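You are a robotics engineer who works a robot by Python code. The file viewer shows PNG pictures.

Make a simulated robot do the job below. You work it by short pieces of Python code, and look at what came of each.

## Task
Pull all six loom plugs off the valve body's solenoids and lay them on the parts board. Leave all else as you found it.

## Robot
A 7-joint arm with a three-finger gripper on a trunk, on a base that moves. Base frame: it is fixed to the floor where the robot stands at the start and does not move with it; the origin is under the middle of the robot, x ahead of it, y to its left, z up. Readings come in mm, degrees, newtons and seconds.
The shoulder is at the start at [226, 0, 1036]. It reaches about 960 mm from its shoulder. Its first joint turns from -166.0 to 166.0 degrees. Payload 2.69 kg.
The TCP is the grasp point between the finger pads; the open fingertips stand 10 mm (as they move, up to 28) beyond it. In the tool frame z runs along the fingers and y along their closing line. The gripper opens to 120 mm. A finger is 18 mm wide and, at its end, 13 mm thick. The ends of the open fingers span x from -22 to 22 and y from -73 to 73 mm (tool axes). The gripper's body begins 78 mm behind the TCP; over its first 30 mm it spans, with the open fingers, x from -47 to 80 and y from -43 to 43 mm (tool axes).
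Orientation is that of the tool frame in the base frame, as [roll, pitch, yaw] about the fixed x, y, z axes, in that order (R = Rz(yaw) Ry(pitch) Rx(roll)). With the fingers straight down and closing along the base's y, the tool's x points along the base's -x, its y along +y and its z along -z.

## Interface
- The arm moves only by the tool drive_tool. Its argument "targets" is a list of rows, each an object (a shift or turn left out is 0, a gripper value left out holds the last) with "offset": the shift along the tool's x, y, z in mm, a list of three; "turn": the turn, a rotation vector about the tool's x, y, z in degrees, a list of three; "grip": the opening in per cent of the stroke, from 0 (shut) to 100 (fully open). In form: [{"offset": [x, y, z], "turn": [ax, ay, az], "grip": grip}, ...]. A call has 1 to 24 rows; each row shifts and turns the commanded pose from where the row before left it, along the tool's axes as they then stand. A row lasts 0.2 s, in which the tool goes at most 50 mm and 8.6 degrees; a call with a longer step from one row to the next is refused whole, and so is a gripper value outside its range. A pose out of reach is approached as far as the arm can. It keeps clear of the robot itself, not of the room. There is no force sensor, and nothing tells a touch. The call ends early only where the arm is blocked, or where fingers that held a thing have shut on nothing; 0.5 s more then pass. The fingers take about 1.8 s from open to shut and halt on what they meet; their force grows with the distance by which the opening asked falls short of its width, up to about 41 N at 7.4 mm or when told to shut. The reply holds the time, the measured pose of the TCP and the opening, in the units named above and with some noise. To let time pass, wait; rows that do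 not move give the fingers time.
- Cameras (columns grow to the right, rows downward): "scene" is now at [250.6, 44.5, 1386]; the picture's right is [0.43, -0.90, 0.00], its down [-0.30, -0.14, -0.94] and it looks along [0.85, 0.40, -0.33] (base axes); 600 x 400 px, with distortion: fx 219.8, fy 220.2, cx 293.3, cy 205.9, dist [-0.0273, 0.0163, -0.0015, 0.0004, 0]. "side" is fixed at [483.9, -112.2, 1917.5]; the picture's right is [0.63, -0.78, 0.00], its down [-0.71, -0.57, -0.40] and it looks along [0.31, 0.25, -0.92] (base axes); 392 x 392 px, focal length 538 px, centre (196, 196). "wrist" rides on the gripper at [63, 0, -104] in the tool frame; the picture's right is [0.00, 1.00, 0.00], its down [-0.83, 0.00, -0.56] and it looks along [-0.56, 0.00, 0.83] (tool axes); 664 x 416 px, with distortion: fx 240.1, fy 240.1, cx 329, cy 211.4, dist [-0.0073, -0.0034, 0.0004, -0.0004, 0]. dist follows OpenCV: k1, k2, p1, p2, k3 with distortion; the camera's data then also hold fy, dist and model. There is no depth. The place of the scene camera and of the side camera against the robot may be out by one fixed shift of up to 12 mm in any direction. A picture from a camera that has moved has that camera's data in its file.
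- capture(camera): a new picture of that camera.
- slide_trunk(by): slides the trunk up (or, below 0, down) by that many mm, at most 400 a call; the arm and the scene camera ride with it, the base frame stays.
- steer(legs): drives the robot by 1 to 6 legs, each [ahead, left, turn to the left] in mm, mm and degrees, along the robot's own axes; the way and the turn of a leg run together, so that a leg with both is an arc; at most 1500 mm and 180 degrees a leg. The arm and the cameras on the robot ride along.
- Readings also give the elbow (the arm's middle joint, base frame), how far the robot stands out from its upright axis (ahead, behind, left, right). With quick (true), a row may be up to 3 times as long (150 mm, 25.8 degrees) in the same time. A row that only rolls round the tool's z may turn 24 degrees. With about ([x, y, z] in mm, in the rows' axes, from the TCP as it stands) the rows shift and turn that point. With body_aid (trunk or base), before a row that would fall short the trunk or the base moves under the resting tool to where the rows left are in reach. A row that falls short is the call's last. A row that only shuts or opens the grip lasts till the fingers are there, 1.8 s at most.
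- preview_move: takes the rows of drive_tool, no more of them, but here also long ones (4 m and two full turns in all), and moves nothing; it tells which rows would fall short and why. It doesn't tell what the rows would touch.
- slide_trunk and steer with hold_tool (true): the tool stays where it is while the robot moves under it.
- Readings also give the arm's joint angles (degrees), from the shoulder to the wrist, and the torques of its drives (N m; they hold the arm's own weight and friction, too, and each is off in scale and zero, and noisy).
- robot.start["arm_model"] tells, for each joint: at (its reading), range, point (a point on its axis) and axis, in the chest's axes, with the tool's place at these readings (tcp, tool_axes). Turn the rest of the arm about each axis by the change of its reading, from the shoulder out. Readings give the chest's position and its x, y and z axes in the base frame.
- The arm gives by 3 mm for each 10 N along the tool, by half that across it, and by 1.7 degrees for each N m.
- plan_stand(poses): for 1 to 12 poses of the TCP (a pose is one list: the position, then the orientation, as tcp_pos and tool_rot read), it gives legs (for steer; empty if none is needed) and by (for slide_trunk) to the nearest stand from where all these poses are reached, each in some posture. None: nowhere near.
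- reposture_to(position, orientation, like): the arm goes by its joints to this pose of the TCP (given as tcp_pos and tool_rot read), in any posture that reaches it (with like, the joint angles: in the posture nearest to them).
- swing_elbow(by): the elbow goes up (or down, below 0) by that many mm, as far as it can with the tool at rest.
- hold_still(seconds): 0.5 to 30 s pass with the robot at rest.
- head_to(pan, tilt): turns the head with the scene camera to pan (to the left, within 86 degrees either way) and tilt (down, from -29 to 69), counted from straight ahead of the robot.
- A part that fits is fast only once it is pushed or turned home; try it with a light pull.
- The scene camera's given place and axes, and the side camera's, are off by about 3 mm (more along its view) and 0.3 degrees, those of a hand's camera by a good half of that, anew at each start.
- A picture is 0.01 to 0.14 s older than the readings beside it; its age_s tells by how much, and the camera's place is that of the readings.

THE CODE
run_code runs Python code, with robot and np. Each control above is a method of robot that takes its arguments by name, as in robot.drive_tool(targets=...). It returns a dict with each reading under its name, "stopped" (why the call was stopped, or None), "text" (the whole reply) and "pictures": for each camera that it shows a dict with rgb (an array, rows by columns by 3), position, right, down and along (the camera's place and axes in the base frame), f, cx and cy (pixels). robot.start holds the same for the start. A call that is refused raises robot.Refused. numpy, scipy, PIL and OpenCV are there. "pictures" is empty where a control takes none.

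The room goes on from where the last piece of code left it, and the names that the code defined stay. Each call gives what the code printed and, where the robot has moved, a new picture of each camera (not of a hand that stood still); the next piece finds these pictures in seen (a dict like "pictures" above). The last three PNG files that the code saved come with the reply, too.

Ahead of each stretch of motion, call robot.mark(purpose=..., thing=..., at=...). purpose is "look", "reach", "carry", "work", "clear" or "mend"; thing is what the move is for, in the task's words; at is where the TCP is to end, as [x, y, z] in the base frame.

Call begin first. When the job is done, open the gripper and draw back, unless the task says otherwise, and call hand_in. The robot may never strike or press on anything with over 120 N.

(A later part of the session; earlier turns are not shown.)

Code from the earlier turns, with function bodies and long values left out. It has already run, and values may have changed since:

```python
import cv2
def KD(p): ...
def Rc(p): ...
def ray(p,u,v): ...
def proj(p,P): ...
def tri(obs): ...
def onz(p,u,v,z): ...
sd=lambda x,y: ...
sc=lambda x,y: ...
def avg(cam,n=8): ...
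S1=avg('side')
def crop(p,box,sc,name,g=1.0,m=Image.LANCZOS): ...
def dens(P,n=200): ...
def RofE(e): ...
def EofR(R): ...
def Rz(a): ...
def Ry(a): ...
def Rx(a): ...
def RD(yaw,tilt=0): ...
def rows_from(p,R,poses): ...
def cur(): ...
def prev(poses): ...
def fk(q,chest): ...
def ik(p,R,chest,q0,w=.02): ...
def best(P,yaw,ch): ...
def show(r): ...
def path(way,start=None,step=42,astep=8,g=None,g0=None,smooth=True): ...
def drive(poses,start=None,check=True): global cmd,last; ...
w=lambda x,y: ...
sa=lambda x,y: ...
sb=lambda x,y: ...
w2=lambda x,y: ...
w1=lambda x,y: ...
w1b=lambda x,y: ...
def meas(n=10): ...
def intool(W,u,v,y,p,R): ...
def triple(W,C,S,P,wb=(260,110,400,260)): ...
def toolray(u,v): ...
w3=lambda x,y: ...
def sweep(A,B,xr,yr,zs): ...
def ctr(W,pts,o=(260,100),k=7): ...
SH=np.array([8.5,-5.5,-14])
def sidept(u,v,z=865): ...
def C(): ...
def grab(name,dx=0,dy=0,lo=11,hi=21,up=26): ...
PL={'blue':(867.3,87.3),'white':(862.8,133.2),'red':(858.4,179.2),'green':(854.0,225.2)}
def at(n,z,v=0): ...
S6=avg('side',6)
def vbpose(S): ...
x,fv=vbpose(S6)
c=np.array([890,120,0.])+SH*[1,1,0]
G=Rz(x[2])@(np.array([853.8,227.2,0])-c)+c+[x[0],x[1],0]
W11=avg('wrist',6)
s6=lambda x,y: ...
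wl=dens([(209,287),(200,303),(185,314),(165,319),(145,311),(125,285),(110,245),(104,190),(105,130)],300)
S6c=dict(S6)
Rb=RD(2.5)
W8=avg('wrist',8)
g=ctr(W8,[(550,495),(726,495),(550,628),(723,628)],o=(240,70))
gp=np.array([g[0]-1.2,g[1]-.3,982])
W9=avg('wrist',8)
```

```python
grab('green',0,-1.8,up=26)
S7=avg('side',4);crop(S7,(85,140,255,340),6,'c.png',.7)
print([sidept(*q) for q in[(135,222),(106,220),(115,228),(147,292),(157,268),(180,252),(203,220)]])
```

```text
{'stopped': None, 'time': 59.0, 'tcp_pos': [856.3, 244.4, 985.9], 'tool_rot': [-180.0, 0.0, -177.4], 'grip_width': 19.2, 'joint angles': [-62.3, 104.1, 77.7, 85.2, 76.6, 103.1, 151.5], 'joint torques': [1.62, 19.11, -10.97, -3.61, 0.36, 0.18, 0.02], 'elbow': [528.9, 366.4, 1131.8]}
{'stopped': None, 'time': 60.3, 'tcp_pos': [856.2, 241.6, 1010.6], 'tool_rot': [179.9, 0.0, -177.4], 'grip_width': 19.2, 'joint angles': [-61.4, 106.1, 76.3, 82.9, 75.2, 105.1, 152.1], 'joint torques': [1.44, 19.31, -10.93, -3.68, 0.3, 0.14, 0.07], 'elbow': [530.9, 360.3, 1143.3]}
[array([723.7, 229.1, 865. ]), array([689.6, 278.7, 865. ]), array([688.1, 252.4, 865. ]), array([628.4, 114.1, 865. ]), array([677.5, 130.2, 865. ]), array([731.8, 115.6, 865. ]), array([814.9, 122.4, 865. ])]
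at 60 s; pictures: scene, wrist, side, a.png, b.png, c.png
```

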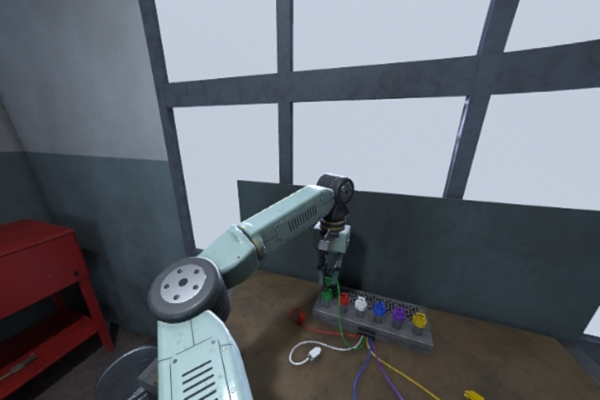

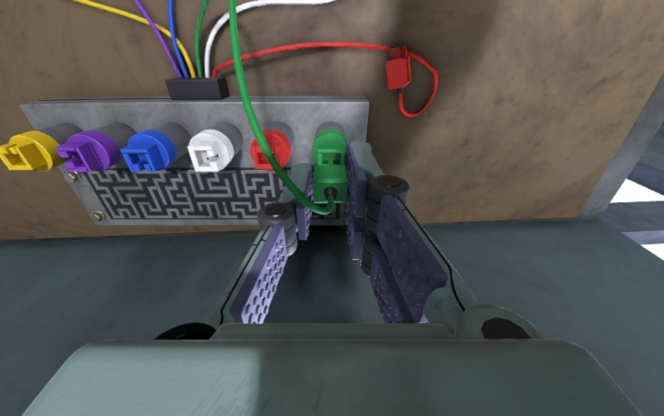

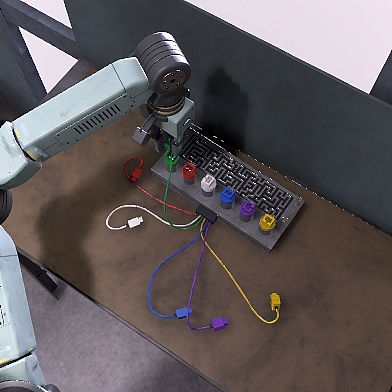

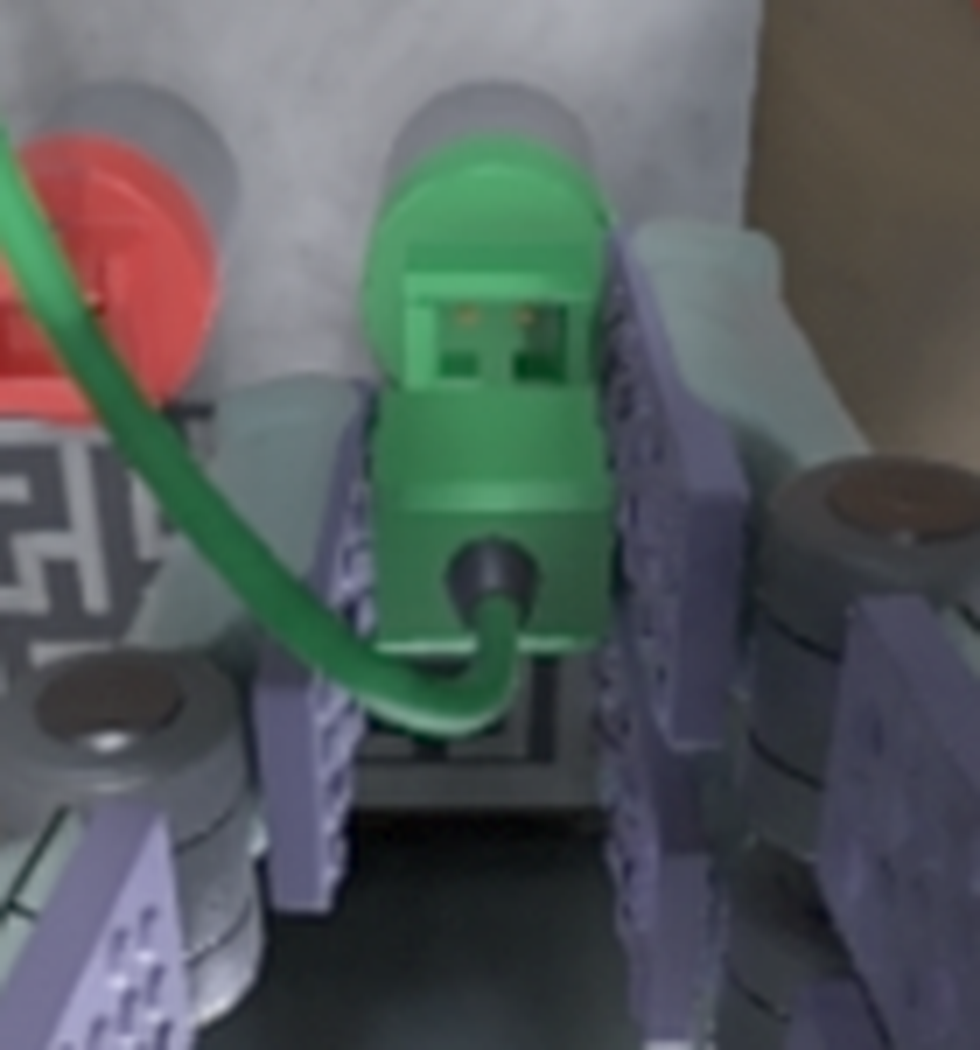

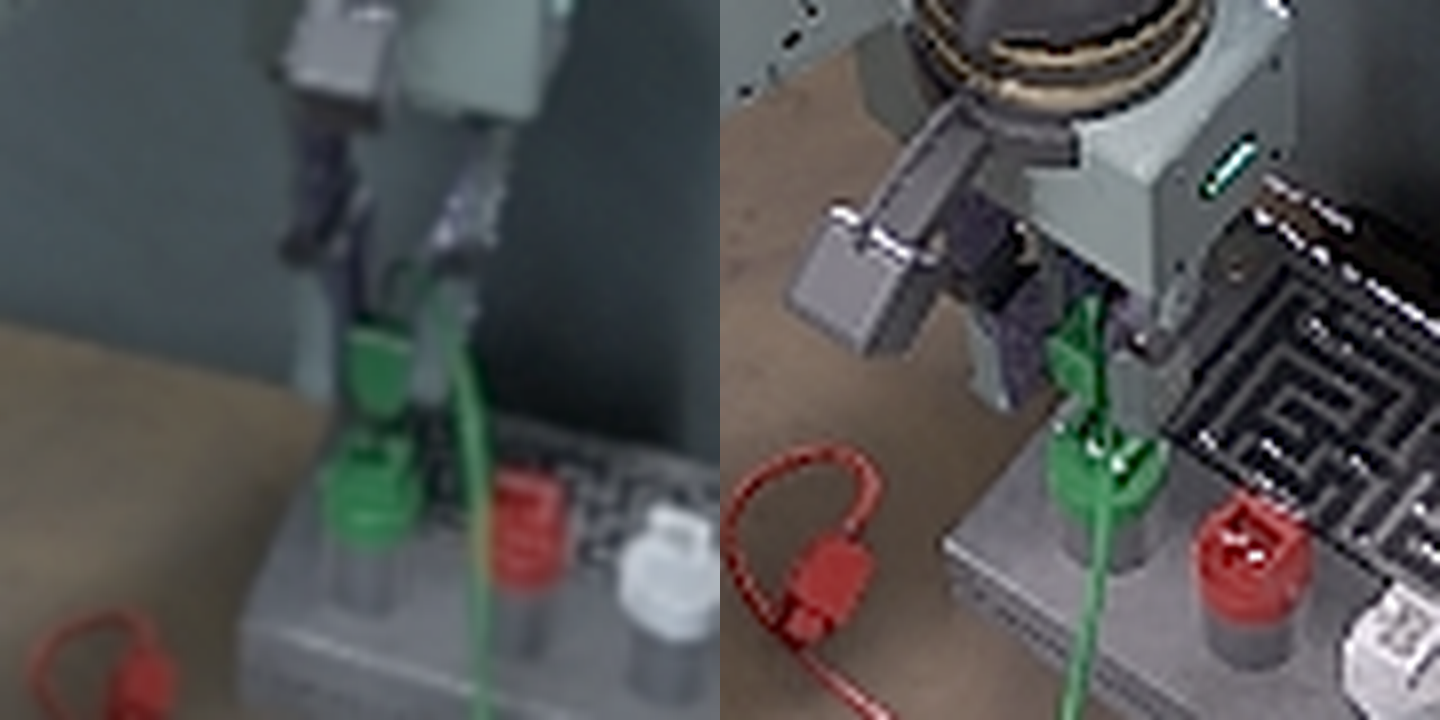

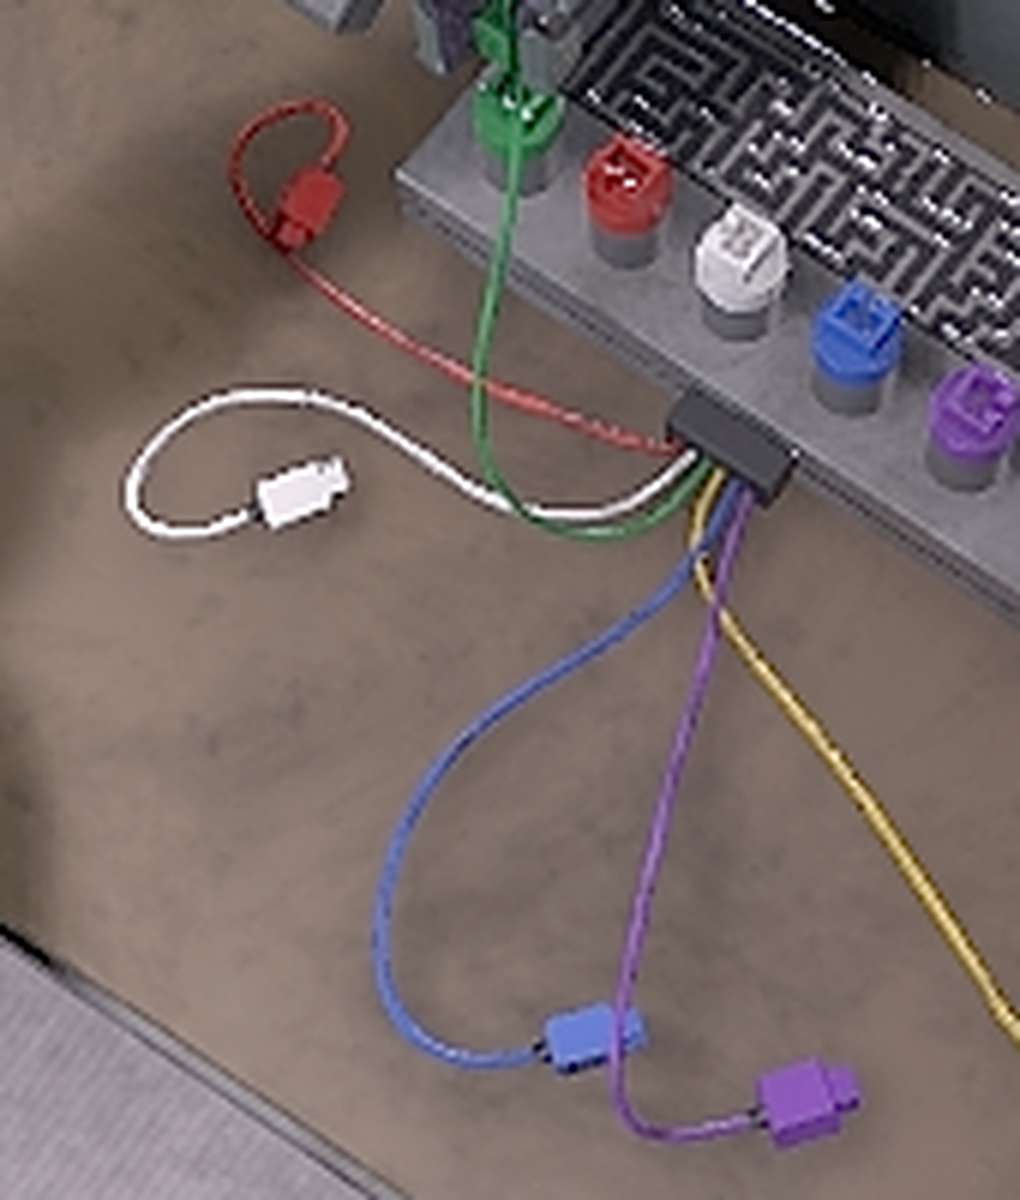

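```python
robot.mark(purpose='carry',thing='green loom plug',at=[648,190,902])
r=drive(path([((800,232,1005),RD(28)),((685,199,962),RD(78)),((648,190,917),RD(92)),((648,190,902),RD(92))],start=C(),step=28,astep=7.5),start=C())
crop(avg('wrist',4),(150,0,510,300),3,'a.png',.7)
```

```text
{'stopped': None, 'time': 63.3, 'tcp_pos': [648.5, 192.5, 906.0], 'tool_rot': [180.0, 0.4, -87.9], 'grip_width': 19.2, 'joint angles': [-90.6, 107.3, 78.1, 133.3, 69.7, 86.8, 44.0], 'joint torques': [0.88, 12.15, -9.8, -4.96, 0.21, 0.2, 0.09], 'elbow': [368.4, 416.5, 1152.5]}
at 63 s; pictures: scene, wrist, side, a.png
```

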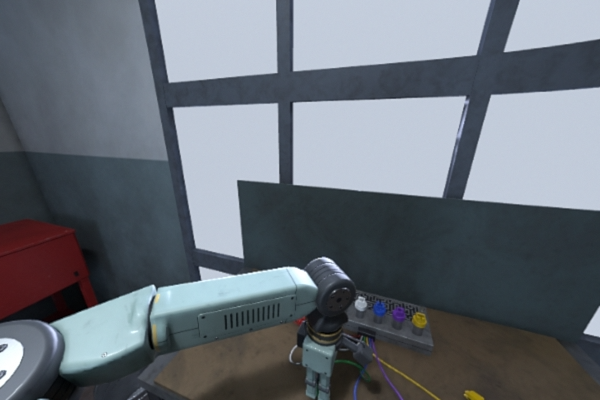

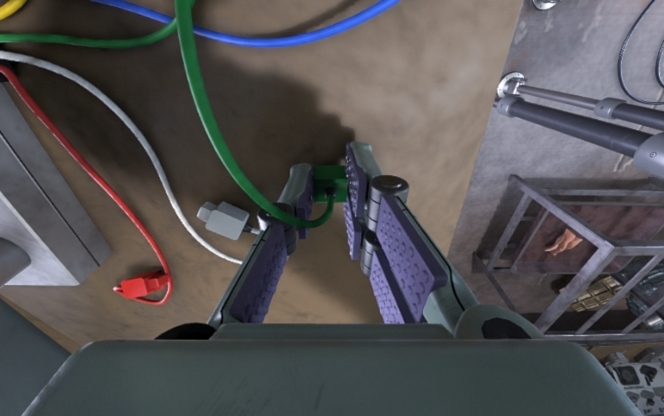

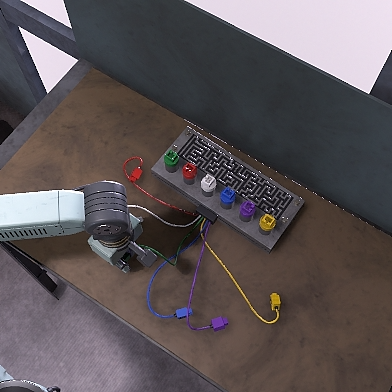

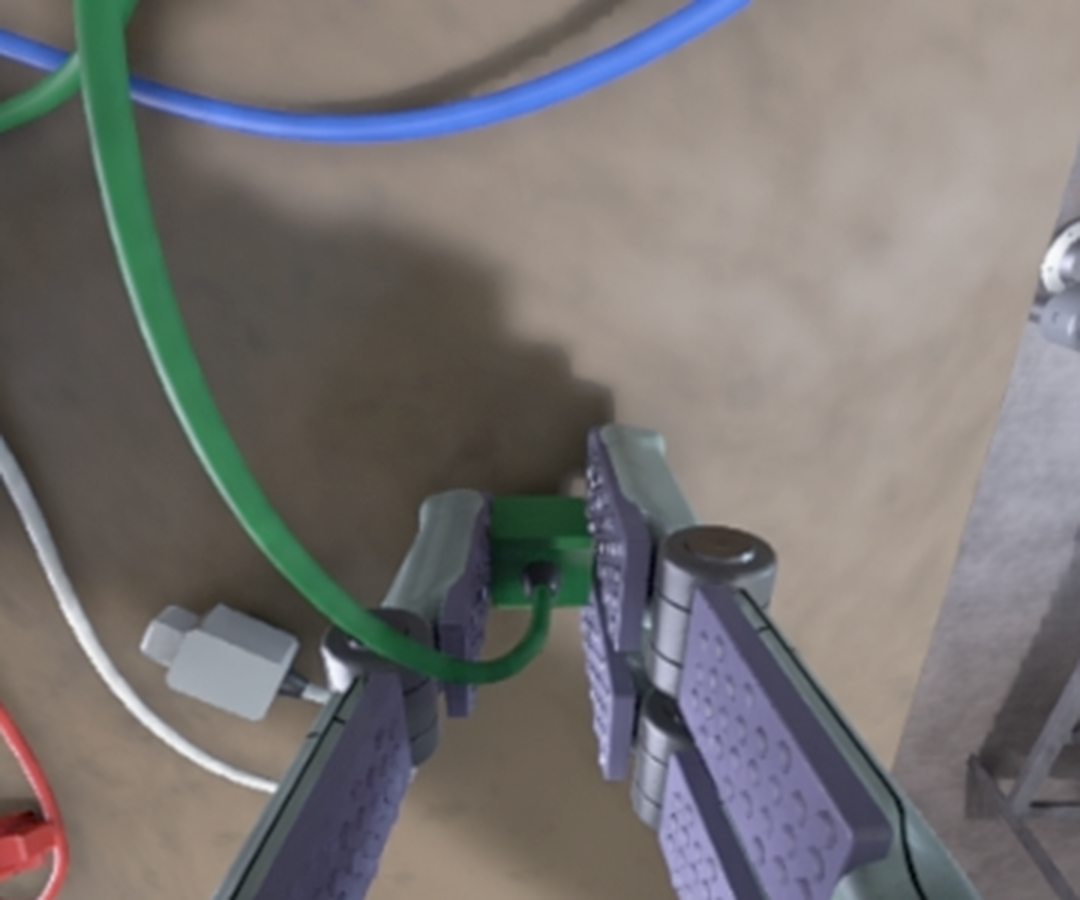

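```python
robot.mark(purpose='clear',thing='green loom plug',at=[650,270,1045])
r=drive([(*C(),32)],start=C())
r=drive(path([((648,196,970),RD(92)),((650,270,1045),RD(92))],start=C(),step=30,g=70,g0=32),start=C())
S8=avg('side',6);crop(S8,(85,115,325,355),5,'a.png',.75);crop(avg('scene',8),(275,275,500,400),6,'b.png',.6)
```

```text
{'stopped': None, 'time': 64.0, 'tcp_pos': [648.4, 192.6, 906.1], 'tool_rot': [180.0, 0.4, -87.9], 'grip_width': 38.2, 'joint angles': [-90.6, 107.3, 78.1, 133.3, 69.7, 86.8, 44.0], 'joint torques': [1.52, 12.6, -9.79, -5.4, 0.19, 0.23, 0.08], 'elbow': [368.4, 416.5, 1152.5]}
{'stopped': None, 'time': 66.0, 'tcp_pos': [649.1, 272.1, 1048.1], 'tool_rot': [-179.8, 0.4, -88.1], 'grip_width': 84.3, 'joint angles': [-96.7, 111.6, 62.6, 115.4, 58.3, 103.2, 60.4], 'joint torques': [1.09, 13.52, -9.32, -6.1, 0.22, 0.12, 0.01], 'elbow': [329.4, 404.9, 1184.3]}
at 66 s; pictures: scene, wrist, side, a.png, b.png
```

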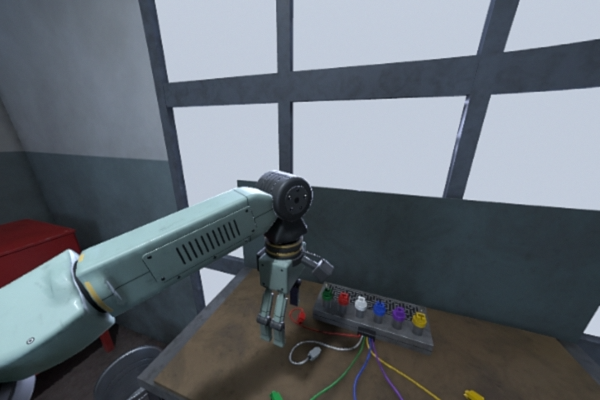

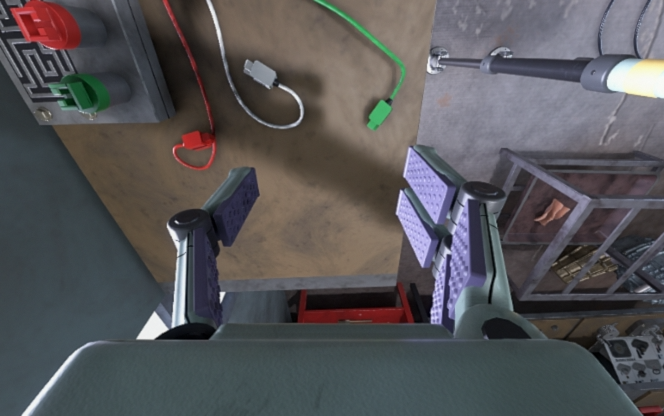

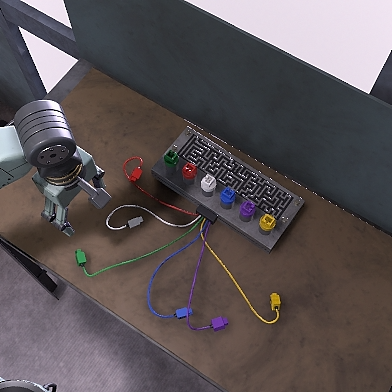

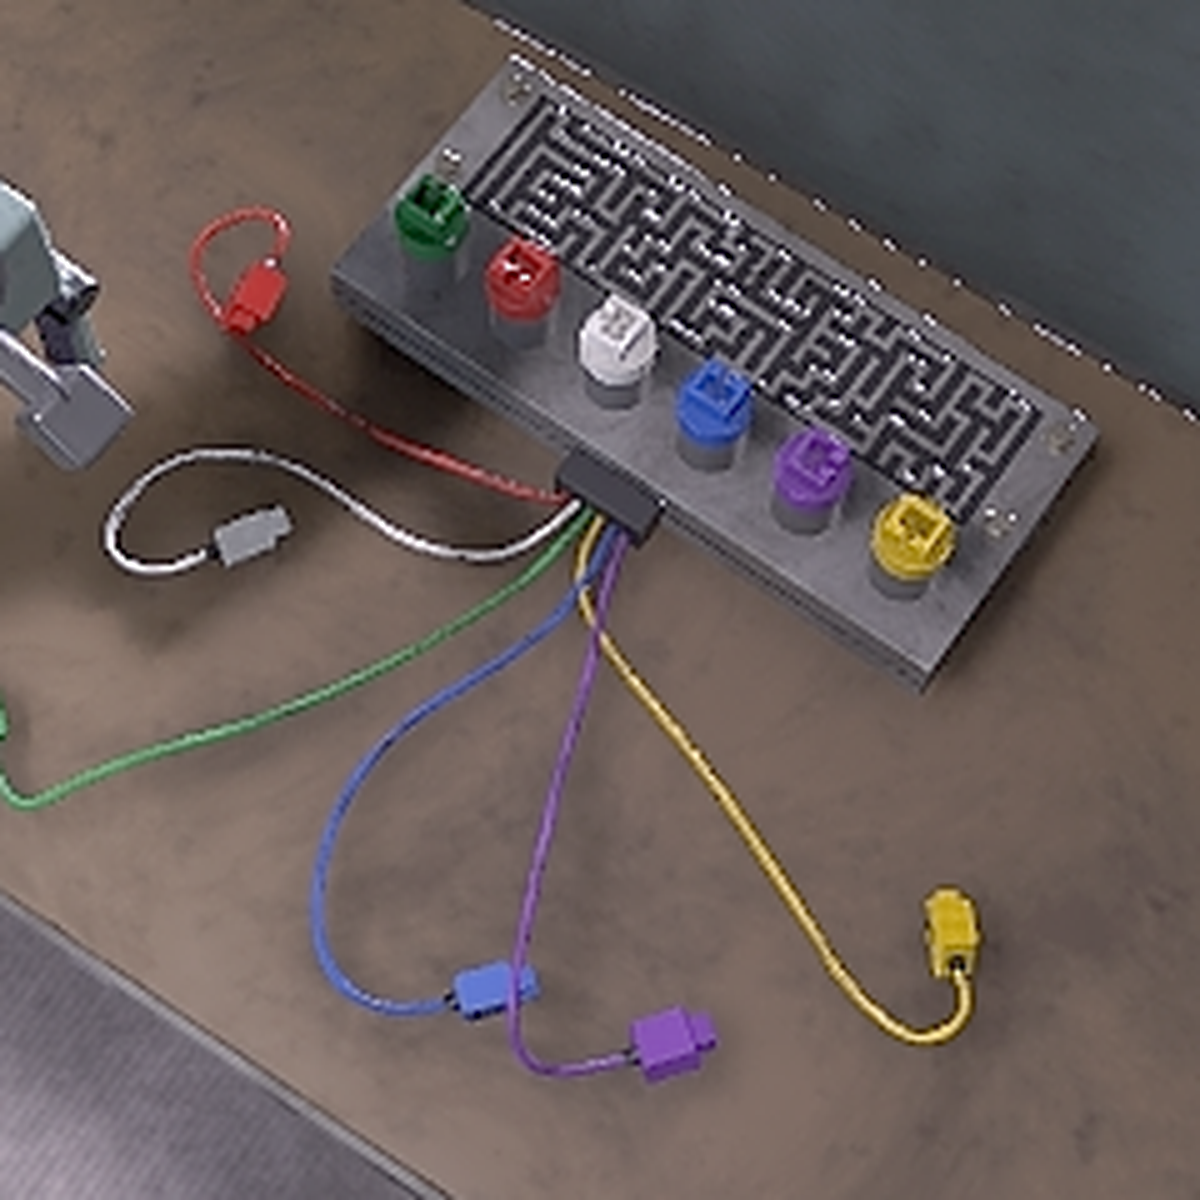

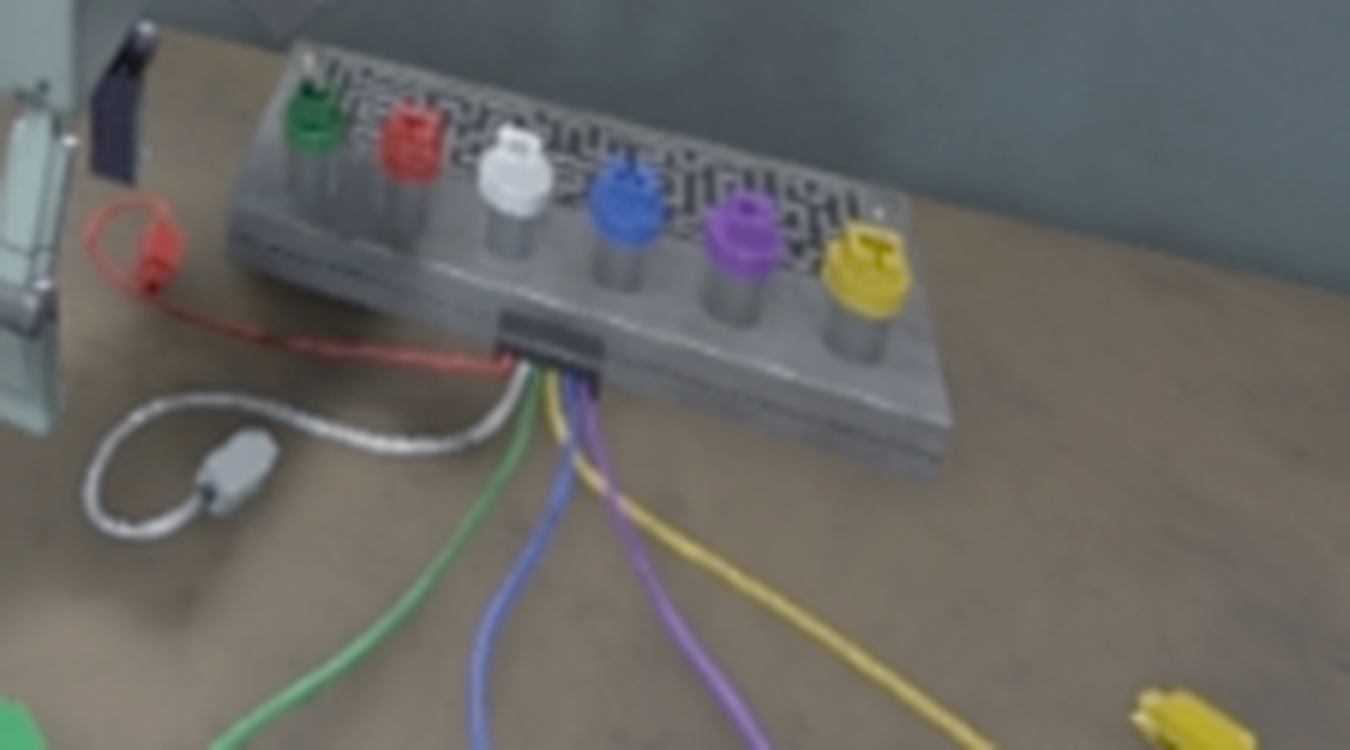

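```python
Wa=avg('wrist',6);Sa=avg('side',4)
r=robot.hold_still(seconds=2);last=r
Wb=avg('wrist',8);Sb=avg('side',4)
def gc(W):
    a=W['rgb'][85:150,340:420].astype(float);m=(a[...,1]>1.5*a[...,0]);y,x=np.nonzero(m);return x.mean()+340,y.mean()+85
print(gc(Wa),gc(Wb),onz(Wb,*gc(Wb),870),'edge',onz(Wb,420,115,863))
d=np.abs(Sa['rgb'].astype(int)-Sb['rgb']).max(2);print('changed px',(d>40).sum())
print(vbpose(Sb))
crop(Wb,(150,40,440,190),5,'a.png',.7);crop(Wb,(165,120,225,178),14,'b.png',.6);crop(W9,(375,30,460,130),10,'c.png',.6)
def rc(W,b):
    a=W['rgb'][b[1]:b[3],b[0]:b[2]].astype(float);m=((a[...,0]>1.9*a[...,1])).astype(np.uint8);m=cv2.morphologyEx(m,cv2.MORPH_OPEN,np.ones((9,9),np.uint8));y,x=np.nonzero(m);return W,x.mean()+b[0],y.mean()+b[1]
print(tri([rc(Wb,(165,120,225,178)),rc(W9,(375,30,460,130)),rc(W11,(305,140,350,210))]))
```

```text
(np.float64(380.4168421052632), np.float64(111.43368421052631)) (np.float64(380.41473684210524), np.float64(111.57052631578946)) [592.4 263.4 870. ] edge [545.  266.6 863. ]
changed px 486
(array([-1.8, 12.4, -3. ]), np.float64(-0.7082798713251738))
(array([802.3, 301.9, 871.8]), [[-0.6, -0.7], [1.5, 0.3], [-0.1, -0.8]])
at 68 s; pictures: scene, wrist, side, a.png, b.png, c.png
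```

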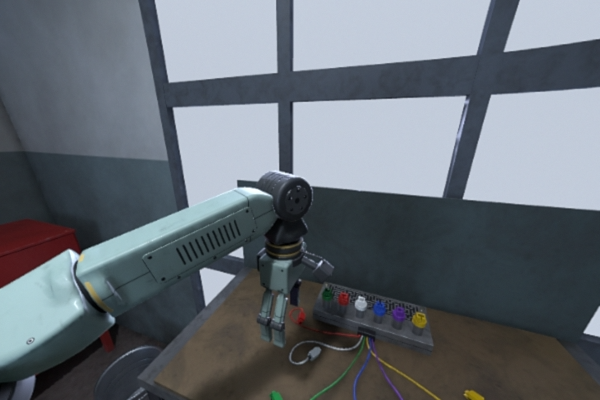

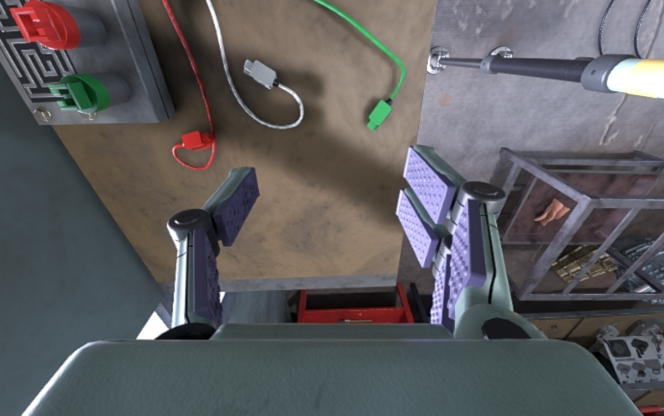

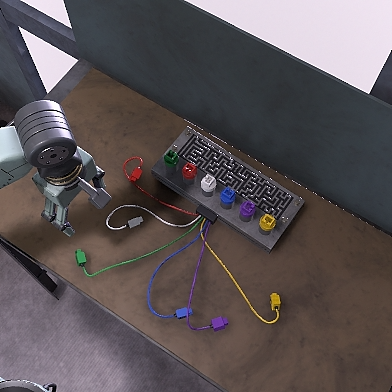

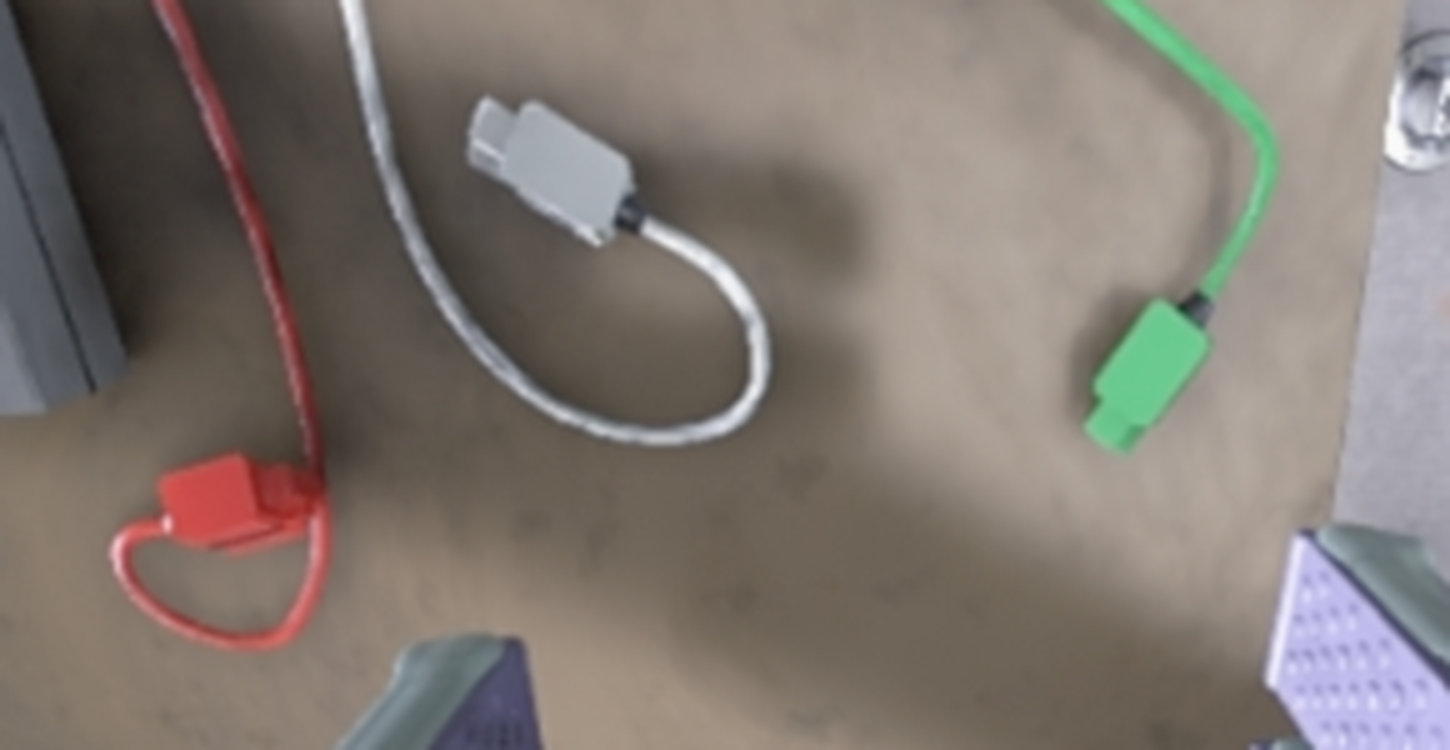

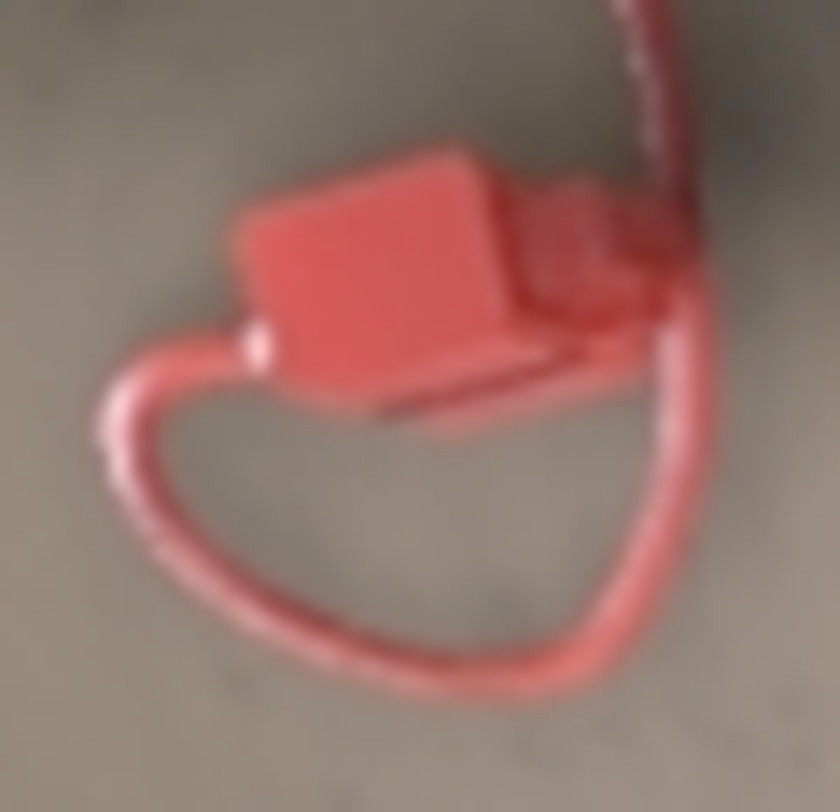

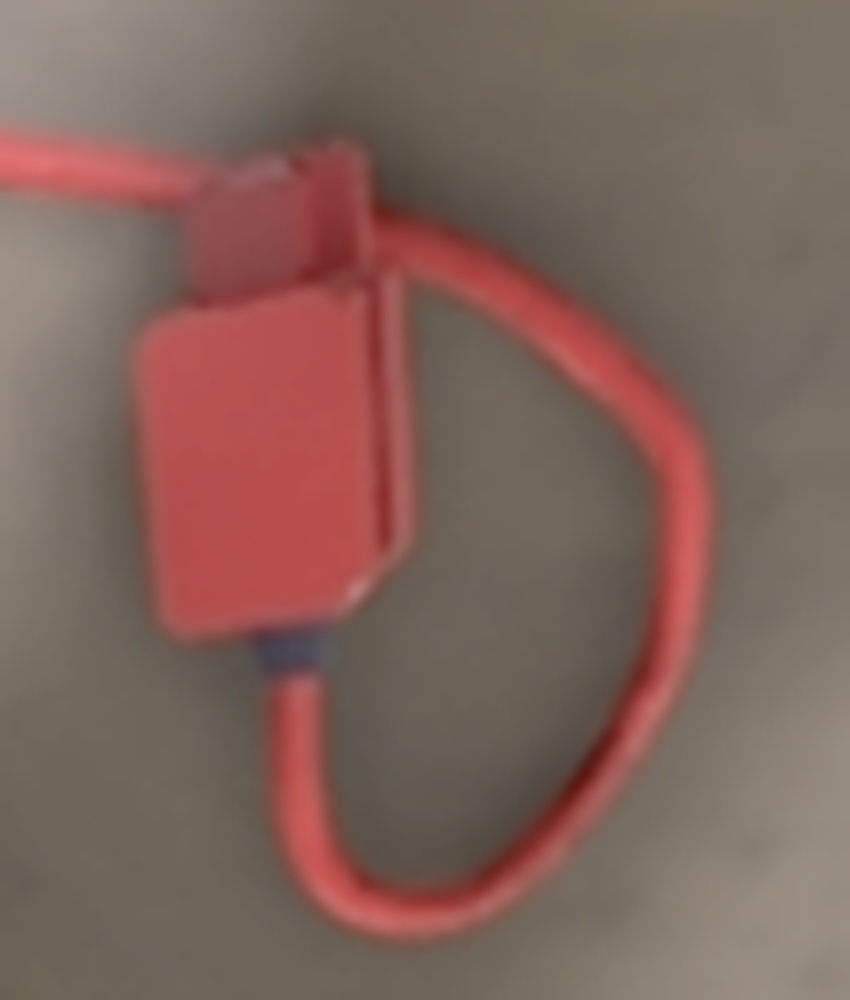

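Request:
hand_in()

```text
Handed in.
```

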